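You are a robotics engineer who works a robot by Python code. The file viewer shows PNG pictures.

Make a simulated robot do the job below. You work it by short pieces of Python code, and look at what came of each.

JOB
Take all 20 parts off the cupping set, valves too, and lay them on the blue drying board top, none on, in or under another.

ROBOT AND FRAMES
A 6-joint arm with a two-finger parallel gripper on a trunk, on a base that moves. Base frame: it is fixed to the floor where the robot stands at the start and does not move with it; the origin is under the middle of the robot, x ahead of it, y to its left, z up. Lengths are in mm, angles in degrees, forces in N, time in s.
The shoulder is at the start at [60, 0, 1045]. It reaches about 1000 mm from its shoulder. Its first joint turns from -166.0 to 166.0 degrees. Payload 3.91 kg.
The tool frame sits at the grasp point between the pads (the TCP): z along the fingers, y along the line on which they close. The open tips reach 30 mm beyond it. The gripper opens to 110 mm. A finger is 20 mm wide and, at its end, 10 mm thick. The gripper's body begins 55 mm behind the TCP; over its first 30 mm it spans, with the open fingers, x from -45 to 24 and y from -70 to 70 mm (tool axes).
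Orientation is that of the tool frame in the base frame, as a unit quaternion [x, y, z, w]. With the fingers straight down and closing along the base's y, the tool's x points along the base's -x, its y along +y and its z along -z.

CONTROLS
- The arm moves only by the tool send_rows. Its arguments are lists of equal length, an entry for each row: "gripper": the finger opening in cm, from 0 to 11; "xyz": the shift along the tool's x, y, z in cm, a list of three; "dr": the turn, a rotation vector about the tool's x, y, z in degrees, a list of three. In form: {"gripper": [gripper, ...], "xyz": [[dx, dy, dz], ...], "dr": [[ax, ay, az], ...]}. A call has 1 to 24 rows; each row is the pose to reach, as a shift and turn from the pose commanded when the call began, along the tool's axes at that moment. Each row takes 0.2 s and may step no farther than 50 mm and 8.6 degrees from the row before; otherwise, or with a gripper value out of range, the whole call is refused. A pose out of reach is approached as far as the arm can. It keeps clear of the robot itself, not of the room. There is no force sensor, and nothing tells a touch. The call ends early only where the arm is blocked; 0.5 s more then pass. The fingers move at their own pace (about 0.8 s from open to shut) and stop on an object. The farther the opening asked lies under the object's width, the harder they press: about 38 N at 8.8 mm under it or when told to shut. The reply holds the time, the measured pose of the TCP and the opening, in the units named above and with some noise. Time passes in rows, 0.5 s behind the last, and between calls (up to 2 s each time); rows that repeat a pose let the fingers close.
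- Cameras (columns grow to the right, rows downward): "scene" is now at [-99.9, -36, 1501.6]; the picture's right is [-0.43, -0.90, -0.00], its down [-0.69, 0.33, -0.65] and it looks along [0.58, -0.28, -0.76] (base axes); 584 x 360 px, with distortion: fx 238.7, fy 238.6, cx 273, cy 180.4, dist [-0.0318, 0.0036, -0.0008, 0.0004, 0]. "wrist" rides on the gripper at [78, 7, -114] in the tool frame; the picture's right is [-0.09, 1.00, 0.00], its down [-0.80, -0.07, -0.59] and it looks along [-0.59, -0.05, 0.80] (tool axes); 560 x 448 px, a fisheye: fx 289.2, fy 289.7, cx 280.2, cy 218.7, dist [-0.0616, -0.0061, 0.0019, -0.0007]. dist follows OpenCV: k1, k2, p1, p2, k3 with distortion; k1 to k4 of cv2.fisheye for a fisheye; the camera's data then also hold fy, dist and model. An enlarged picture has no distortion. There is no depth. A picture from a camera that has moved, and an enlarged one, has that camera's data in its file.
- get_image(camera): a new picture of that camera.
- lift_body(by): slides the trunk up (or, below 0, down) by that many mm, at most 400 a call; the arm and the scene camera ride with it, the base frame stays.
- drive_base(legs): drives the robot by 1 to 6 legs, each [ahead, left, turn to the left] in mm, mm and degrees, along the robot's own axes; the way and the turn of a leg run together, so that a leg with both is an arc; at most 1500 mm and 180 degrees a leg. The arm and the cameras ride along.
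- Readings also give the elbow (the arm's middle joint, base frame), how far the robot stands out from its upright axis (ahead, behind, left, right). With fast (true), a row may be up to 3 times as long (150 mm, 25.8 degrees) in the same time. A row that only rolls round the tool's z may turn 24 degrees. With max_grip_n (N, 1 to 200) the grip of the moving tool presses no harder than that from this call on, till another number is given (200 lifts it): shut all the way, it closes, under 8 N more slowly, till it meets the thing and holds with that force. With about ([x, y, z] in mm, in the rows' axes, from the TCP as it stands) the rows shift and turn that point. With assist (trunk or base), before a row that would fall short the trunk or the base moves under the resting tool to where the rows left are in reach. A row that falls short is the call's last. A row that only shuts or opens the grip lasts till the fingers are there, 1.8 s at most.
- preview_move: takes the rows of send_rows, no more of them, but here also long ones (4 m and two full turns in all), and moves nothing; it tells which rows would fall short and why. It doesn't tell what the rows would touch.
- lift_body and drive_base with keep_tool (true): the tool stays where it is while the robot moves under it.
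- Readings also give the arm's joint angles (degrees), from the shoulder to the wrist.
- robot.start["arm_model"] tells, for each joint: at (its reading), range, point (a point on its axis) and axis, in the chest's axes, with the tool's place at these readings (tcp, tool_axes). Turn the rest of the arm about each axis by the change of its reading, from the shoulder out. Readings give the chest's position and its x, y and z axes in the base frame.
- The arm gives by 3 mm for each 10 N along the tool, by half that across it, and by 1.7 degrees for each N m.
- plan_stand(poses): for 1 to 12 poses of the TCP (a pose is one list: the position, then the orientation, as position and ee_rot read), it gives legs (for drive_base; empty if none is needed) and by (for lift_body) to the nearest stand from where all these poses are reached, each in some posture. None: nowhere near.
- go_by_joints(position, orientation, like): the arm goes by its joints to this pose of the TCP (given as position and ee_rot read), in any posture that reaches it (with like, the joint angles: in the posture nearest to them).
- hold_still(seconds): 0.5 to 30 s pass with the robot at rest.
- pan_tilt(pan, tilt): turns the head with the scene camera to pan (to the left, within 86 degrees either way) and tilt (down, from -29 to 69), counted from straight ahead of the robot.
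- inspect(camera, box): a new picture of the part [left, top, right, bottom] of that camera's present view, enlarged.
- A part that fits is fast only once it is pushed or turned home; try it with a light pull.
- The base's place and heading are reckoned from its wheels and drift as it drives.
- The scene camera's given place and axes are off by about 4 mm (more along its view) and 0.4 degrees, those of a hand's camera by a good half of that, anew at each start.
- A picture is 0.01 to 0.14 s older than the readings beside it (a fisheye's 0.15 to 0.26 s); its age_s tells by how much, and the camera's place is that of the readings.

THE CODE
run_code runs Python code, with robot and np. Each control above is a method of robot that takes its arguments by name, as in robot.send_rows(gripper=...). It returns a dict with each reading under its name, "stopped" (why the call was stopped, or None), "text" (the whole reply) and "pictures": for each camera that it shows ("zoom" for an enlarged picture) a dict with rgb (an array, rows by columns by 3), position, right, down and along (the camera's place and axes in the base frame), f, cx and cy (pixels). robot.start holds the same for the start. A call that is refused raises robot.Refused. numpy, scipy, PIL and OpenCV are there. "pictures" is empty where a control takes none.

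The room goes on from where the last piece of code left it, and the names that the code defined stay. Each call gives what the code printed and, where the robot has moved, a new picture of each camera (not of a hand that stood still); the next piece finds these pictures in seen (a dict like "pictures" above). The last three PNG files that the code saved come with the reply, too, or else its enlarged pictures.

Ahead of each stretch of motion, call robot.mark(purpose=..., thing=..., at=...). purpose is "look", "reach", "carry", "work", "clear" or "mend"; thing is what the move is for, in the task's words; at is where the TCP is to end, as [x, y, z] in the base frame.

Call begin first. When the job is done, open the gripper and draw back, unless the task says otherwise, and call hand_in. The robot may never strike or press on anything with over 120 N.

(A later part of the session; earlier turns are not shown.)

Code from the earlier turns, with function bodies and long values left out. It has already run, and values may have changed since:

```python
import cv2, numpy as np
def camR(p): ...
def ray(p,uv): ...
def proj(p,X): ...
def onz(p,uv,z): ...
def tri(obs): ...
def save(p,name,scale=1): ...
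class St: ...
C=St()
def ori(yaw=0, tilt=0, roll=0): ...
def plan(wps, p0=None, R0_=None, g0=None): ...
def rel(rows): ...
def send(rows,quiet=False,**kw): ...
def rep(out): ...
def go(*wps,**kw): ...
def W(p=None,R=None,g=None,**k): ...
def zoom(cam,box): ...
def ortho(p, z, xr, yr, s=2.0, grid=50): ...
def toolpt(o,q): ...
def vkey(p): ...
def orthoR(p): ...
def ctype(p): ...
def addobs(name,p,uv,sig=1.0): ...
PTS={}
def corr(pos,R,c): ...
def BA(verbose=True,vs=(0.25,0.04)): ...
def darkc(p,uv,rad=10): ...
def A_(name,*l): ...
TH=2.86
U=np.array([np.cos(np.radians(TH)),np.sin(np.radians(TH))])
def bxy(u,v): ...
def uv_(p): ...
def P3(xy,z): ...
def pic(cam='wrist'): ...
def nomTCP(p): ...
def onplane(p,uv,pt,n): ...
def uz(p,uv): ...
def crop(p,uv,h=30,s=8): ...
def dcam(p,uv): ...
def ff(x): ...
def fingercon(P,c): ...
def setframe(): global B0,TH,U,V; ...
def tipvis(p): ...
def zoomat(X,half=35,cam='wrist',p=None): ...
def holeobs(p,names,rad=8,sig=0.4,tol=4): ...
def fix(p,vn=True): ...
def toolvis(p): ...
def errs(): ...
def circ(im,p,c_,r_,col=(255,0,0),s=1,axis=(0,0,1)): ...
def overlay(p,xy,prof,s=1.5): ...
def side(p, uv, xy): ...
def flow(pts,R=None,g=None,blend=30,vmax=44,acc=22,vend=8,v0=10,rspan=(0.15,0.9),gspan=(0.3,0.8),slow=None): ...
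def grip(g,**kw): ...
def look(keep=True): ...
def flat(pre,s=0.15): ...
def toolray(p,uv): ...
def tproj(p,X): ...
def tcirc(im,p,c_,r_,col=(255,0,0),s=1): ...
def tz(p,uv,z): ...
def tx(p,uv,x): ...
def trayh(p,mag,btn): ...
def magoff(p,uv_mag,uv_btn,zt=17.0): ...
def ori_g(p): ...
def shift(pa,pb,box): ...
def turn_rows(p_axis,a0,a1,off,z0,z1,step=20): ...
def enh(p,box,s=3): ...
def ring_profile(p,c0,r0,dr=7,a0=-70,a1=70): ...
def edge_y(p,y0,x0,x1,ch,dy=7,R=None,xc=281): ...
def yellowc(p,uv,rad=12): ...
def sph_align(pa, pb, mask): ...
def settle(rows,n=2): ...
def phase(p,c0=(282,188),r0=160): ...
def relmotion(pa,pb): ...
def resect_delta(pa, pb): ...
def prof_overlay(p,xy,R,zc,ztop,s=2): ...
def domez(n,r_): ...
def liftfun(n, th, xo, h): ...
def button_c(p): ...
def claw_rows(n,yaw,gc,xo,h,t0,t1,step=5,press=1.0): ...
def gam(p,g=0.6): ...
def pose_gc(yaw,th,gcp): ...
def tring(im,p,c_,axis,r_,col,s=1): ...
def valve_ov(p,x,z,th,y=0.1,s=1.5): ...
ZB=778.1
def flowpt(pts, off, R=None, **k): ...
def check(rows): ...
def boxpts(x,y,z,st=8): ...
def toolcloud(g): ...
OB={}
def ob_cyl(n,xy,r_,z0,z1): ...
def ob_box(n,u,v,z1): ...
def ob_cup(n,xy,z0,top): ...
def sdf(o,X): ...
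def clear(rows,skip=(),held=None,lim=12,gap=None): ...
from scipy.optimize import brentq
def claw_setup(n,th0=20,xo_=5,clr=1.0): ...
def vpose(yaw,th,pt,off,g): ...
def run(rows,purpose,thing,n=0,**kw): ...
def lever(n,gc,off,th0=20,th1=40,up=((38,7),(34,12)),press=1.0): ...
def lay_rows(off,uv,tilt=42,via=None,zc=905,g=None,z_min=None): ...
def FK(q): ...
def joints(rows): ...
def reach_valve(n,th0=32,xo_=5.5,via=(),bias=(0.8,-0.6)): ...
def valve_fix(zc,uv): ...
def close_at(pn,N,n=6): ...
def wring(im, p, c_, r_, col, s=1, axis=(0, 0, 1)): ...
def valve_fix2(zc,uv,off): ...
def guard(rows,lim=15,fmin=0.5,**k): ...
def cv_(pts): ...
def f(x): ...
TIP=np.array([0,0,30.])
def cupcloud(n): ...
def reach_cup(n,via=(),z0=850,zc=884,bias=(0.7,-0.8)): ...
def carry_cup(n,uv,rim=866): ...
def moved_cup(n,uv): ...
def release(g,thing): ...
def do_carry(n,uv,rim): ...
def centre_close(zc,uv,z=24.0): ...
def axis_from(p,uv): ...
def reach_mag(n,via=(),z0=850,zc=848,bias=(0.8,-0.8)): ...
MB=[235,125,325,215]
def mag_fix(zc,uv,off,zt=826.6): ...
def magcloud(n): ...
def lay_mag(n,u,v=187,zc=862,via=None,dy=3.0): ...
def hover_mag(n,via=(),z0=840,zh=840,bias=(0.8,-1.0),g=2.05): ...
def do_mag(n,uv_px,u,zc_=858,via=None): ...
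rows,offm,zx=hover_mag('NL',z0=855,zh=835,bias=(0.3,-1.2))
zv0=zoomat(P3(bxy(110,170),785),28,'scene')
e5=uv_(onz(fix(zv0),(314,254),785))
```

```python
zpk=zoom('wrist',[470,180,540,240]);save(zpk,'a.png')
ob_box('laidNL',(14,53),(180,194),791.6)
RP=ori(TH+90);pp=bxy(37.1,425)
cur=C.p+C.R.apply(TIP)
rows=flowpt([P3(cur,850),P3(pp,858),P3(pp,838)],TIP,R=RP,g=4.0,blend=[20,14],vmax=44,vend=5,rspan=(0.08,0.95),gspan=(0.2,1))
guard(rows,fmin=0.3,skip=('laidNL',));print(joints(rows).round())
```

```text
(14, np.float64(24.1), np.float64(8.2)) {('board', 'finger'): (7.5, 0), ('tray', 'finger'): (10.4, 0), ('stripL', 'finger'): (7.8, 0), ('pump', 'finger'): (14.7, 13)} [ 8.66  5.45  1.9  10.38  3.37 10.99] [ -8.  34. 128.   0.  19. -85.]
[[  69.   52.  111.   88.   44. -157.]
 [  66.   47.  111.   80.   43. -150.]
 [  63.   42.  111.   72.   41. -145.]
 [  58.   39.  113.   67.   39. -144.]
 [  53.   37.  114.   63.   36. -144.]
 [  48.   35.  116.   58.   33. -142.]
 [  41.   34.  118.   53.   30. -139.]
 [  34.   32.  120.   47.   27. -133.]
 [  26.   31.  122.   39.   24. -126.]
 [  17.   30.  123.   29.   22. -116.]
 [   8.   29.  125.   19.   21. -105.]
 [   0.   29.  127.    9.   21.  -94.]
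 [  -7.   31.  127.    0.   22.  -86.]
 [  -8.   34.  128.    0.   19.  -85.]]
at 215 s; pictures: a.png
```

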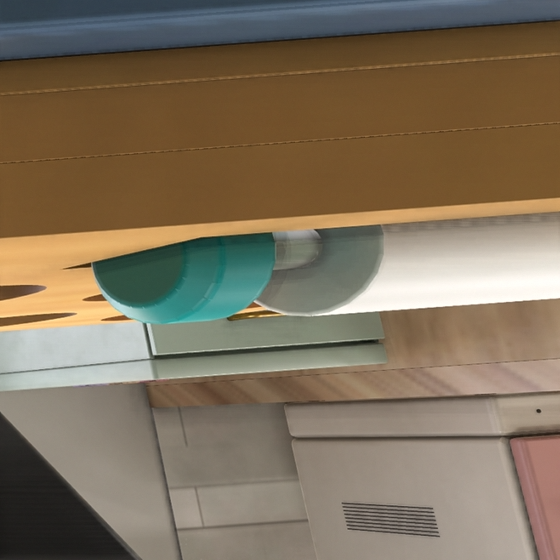

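```python
def onu(p,uv,u):
    o_,d=toolray(p,uv);o_=C.p+C.R.apply(o_);d=C.R.apply(d);t=(u-uv_(o_)[0])/(d[:2]@U);X=o_+t*d;return np.r_[uv_(X),X[2]]
print('pump top',onu(zpk,(450,307),38.5),'slot edge',onu(zpk,(450,220),22.9),'tray edge',onu(zpk,(450,205),10),'tray bottom',onu(zpk,(450,30),10))
o=run(rows,'reach','pump',2)
Wc=look();zc=zoom('wrist',[190,20,370,230]);zv0=zoomat(P3(bxy(110,170),785),28,'scene')
```

```text
pump top [ 38.5  396.88 820.83] slot edge [ 22.9  380.04 807.28] tray edge [ 10.   363.48 807.06] tray bottom [ 10.   370.17 779.17]
t 218.4 pos [329.8, -25.7, 869.1] err [-1.25  0.55  1.1 ] rot err [-0.16 -0.    0.16] gap 39.9 j [-8.6, 33.4, 0.0, 127.9, -0.4, 18.6, -84.3]
at 218 s; pictures: scene, wrist, 476_zoom.png, 478_zoom.png
```

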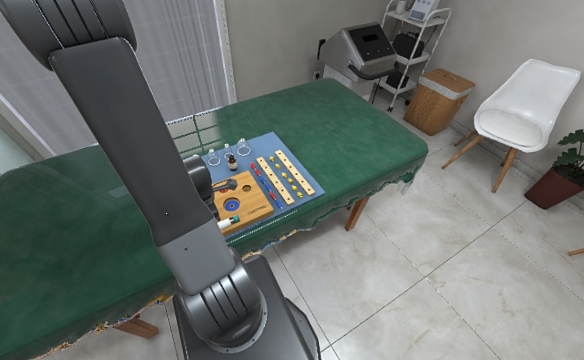

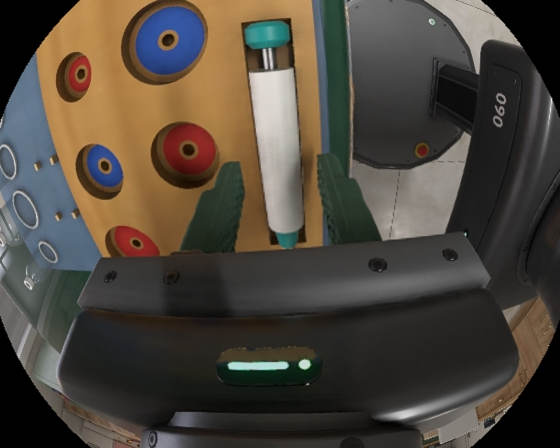

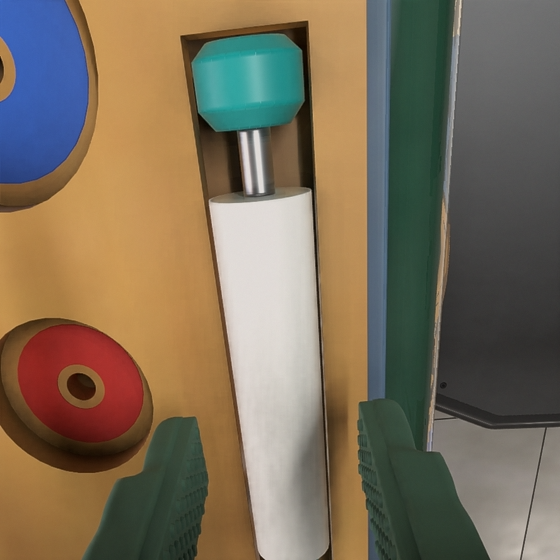

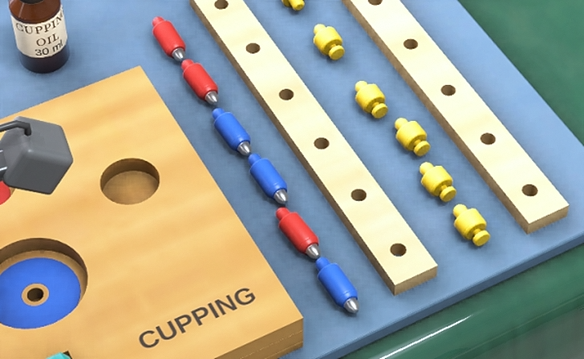

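```python
zt_=30+(838.5-808.3)
a_=(tz(zc,(214,250),zt_)+tz(zc,(315,250),zt_))/2;b_=(tz(zc,(246,500),zt_)+tz(zc,(328,500),zt_))/2
print(a_,b_,tz(zc,(315,250),zt_)-tz(zc,(214,250),zt_),'knob end',tz(zc,(245,36),zt_))
y0=np.interp(0,[b_[0],a_[0]],[b_[1],a_[1]]);print(y0)
pn=C.p+C.R.apply([0,y0,0]);pn[2]=836.2
o=run(flow([P3(pn,848),pn],blend=5,vend=2.5,v0=8),'reach','pump')
o=grip(0,max_grip_n=25)
o=run([(C.p+[0,0,d],C.R,0) for d in (4,9,16,24)],'work','pump',2)
Wd=look();zd=zoom('wrist',[190,20,370,230]);zds=zoomat(P3(pp-[0,50],820),25,'scene')
```

```text
[41.4  -0.27 60.2 ] [-37.23  -1.04  60.2 ] [-2.44 26.49  0.  ] knob end [84.65  0.1  60.2 ]
-0.6734941039162214
t 219.1 pos [331.9, -25.9, 838.3] err [0.18 0.31 2.1 ] rot err [-0.08 -0.08 -0.08] gap 39.9 j [-8.5, 40.2, 0.0, 128.0, -0.3, 11.8, -84.4]
t 220.3 pos [332.1, -26.3, 838.3] err [ 0.38 -0.09  2.1 ] rot err [ 0.   -0.    0.16] gap 24.6 j [-8.4, 40.2, 0.0, 127.9, -0.1, 11.9, -84.8]
t 221.6 pos [331.5, -25.4, 859.9] err [-0.22  0.81 -0.3 ] rot err [ 0.   -0.    0.16] gap 24.6 j [-8.3, 35.6, 0.0, 127.9, 0.0, 16.5, -84.9]
at 222 s; pictures: scene, wrist, 484_zoom.png, 486_zoom.png
```

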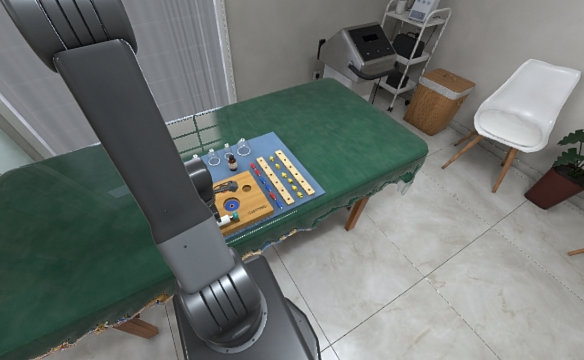

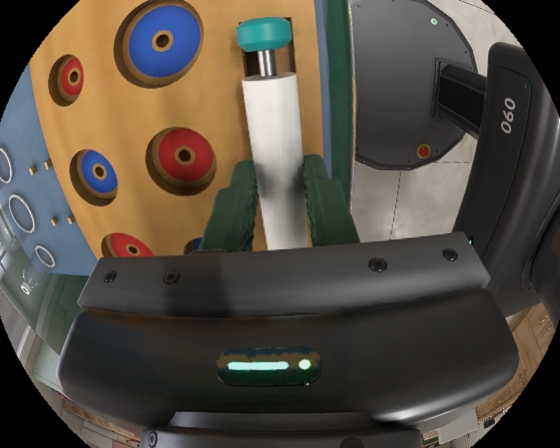

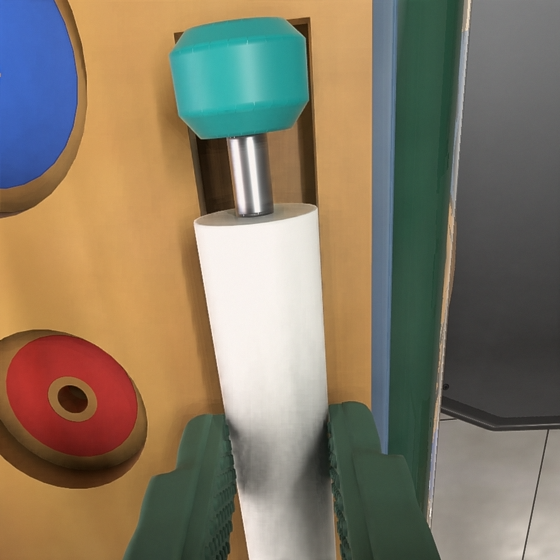

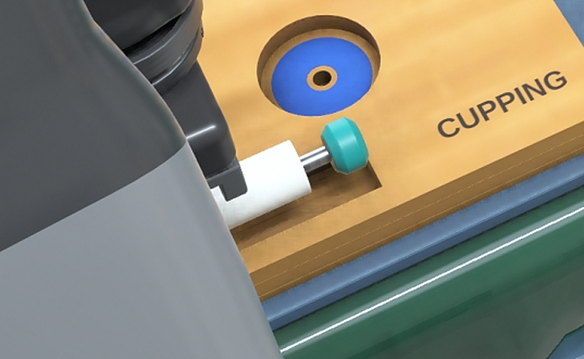

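```python
for pa,pb in (((196,240),(318,240)),((222,400),(327,400))):
    zz_=brentq(lambda z:np.linalg.norm(tz(zd,pb,z)[1]-tz(zd,pa,z)[1])-26.1,0,80);print(zz_,(tz(zd,pa,zz_)+tz(zd,pb,zz_))/2)
del OB['pump']
a=np.linspace(0,2*np.pi,12,endpoint=False)
pcl=np.vstack([np.c_[0*a+x_,13*np.cos(a),29.3+13*np.sin(a)] for x_ in np.linspace(-79,85,12)])
pc=np.mean([uv_(PTS[n]) for n in ('pegNL','pegNR','pegFL','pegFR')],axis=0);print(pc)
cur=C.p+C.R.apply(TIP);t=P3(bxy(pc[0],pc[1]),ZB+13-0.7-0.6)
rows=flowpt([P3(cur+[25,0,0],840),P3(t,840),t],TIP,R=RP,blend=[10,20],vmax=30,acc=10,vend=3,v0=6)
guard(rows,held=pcl,gap=25,fmin=0.3,skip=('board',))
o=run(rows,'carry','pump',2)
Wd=look();zd=zoom('wrist',[190,20,370,230]);zds=zoomat(t,32,'scene')
```

```text
30.176044268105567 [49.04 -0.4  30.18]
29.047608872284975 [12.83 -0.17 29.05]
[272.64 439.63]
(12, np.float64(28.7), np.float64(0.0)) {('tray', 'held'): (11.7, 0)} [0.36 3.19 5.07 0.03 3.23 0.32] [ -7.  54.  88.   0.  38. -86.]
t 224.5 pos [565.5, 2.3, 821.1] err [0.04 1.27 1.3 ] rot err [-0.    0.    0.08] gap 24.6 j [-7.6, 53.6, 0.0, 88.2, 0.0, 38.1, -85.6]
at 225 s; pictures: scene, wrist, 490_zoom.png, 492_zoom.png
```

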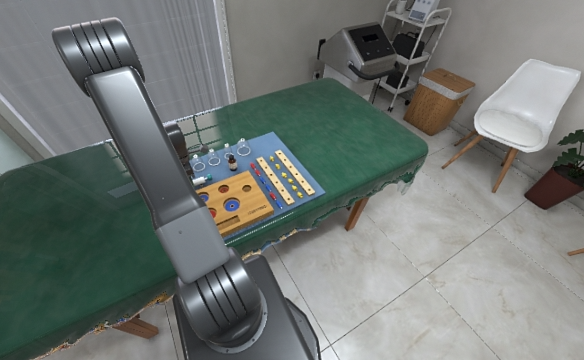

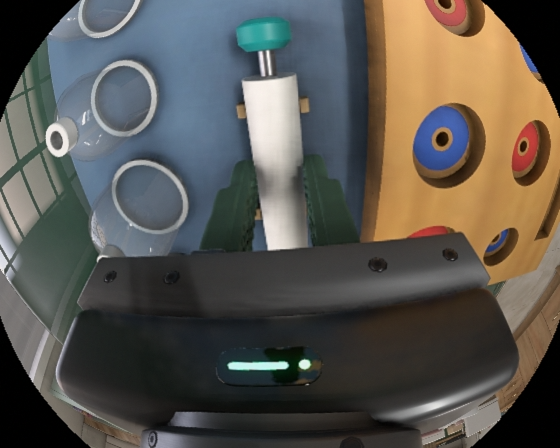

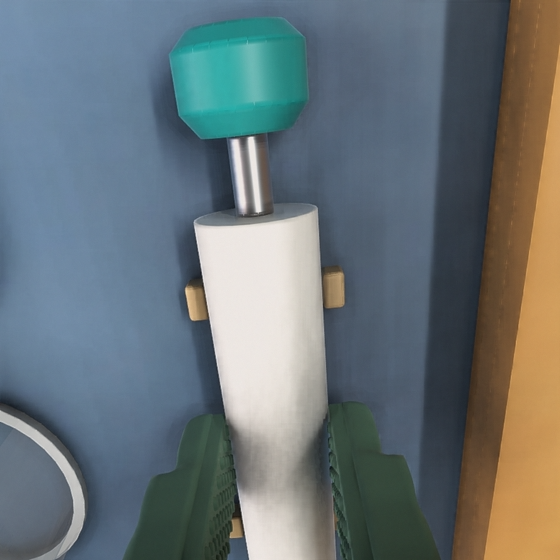

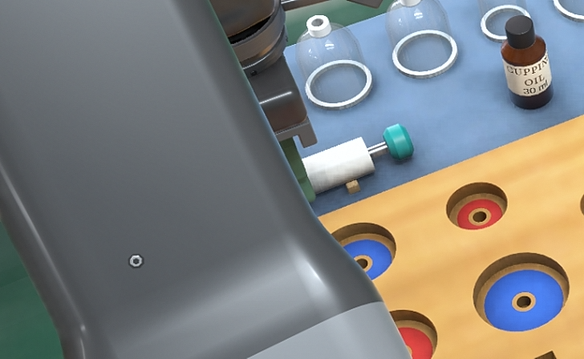

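```python
release(3.8,'pump')
cur=C.p+C.R.apply(TIP)
rows=flowpt([P3(cur,900),[490,-270,1090]],TIP,R=RP,g=11,blend=40,vmax=46,vend=8,gspan=(0.25,1))
guard(rows,fmin=0.3)
o=run(rows,'clear','pump',2)
Wf1=pic();Sf1=pic('scene')
zf_1=zoom('wrist',[130,20,430,250]);zf_2=zoom('scene',[235,135,330,215])
save(ortho(fix(Wf1),782,(270,760),(-480,160),1.7,grid=0),'a.png');save(zf_1,'b.png',1.6);save(zf_2,'c.png',1.6)
```

```text
(11, np.float64(46.0), np.float64(0.0)) {} [4.51 4.79 3.48 0.01 5.43 4.5 ] [  25.   29.   73.    0.   78. -118.]
t 228.2 pos [489.2, -270.6, 1119.0] err [-0.8 -0.6 -1. ] rot err [ 0.   -0.    0.08] gap 109.7 j [24.7, 28.2, 0.0, 73.7, 0.0, 77.9, -117.9]
at 228 s; pictures: scene, wrist, a.png, b.png, c.png
```

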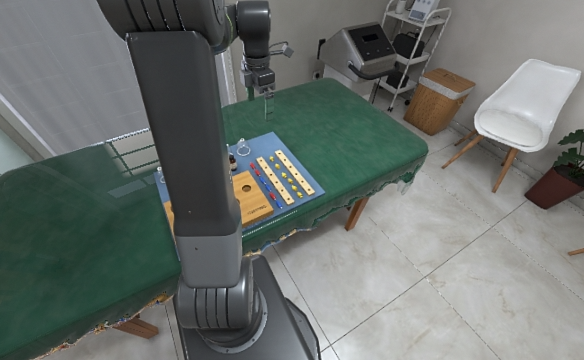

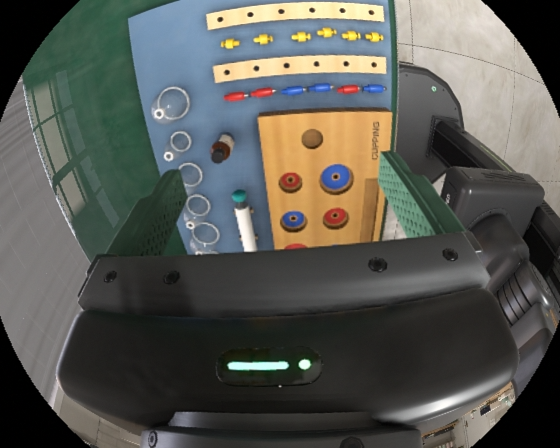

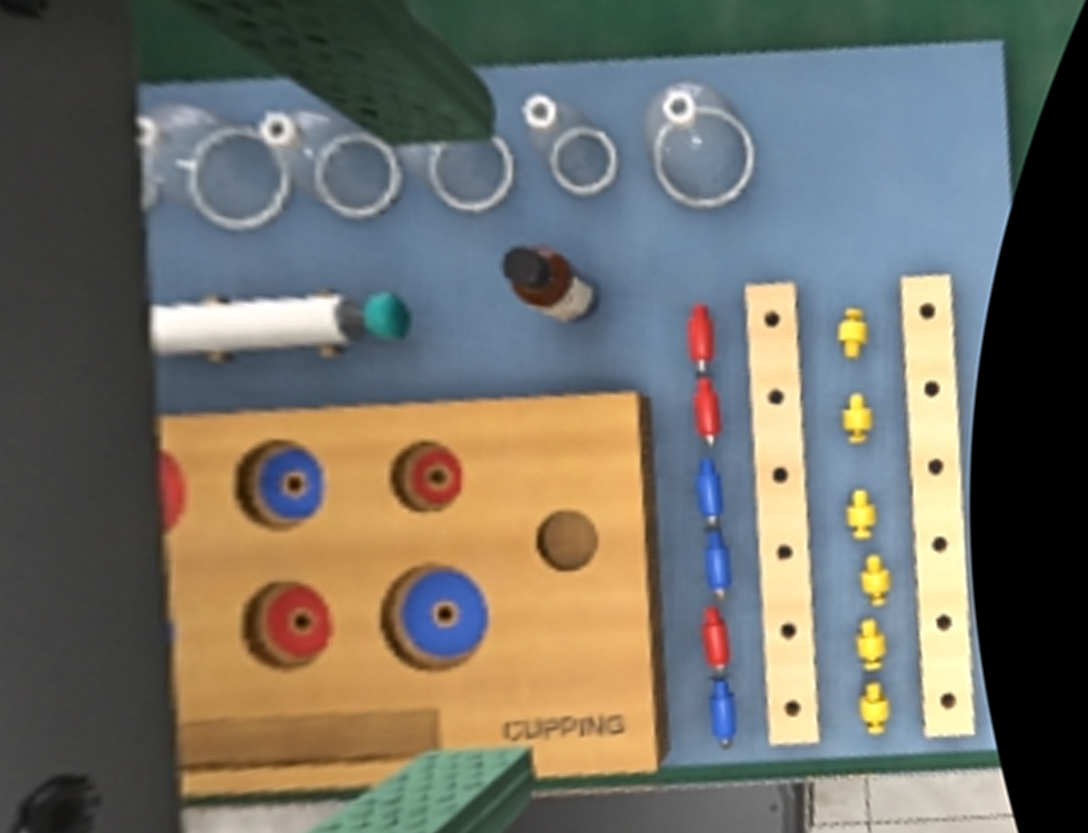

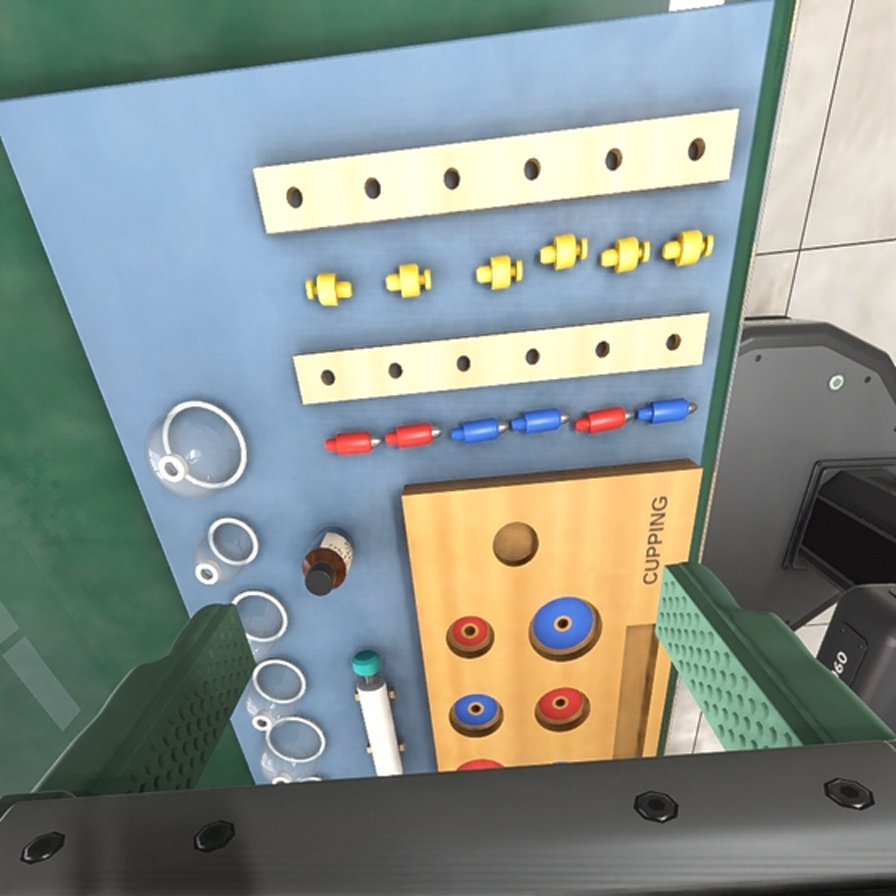

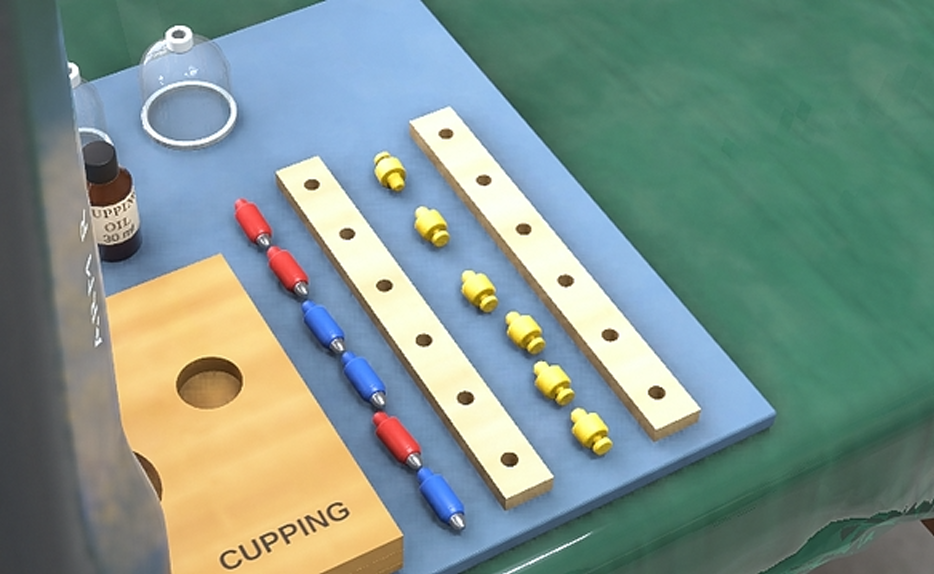

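```python
za=zoom('wrist',[218,55,308,125]);zb=zoom('wrist',[302,50,392,120]);zc=zoom('scene',[145,155,205,235])
save(np.hstack([za['rgb'],zb['rgb']]),'a.png');save(zc,'b.png')
```

```text
at 228 s; pictures: a.png, b.png
```

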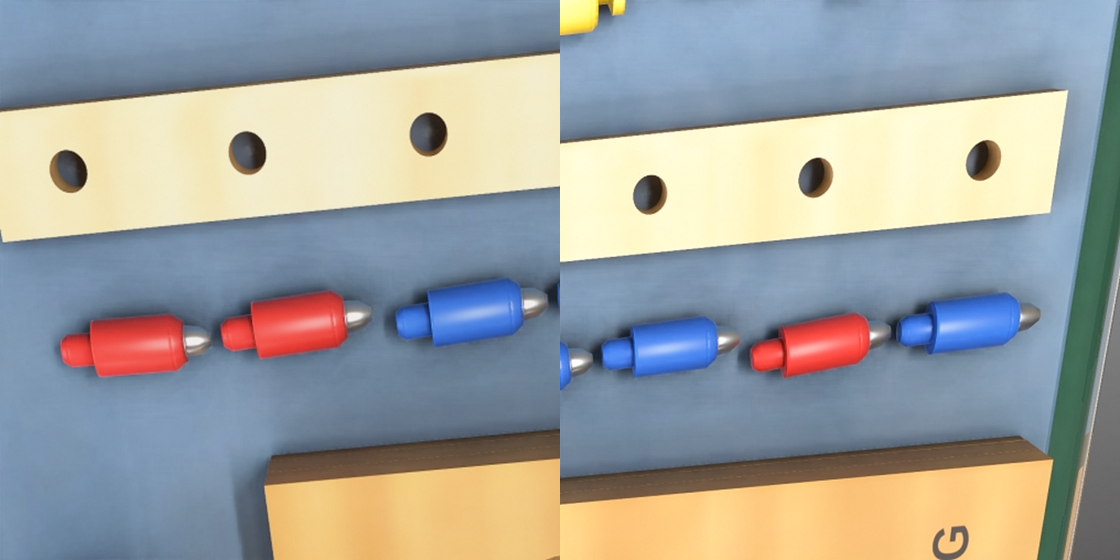

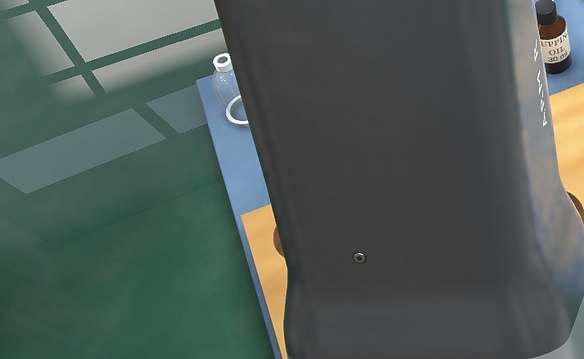

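Request:
hand_in()

```text
Handed in.
```

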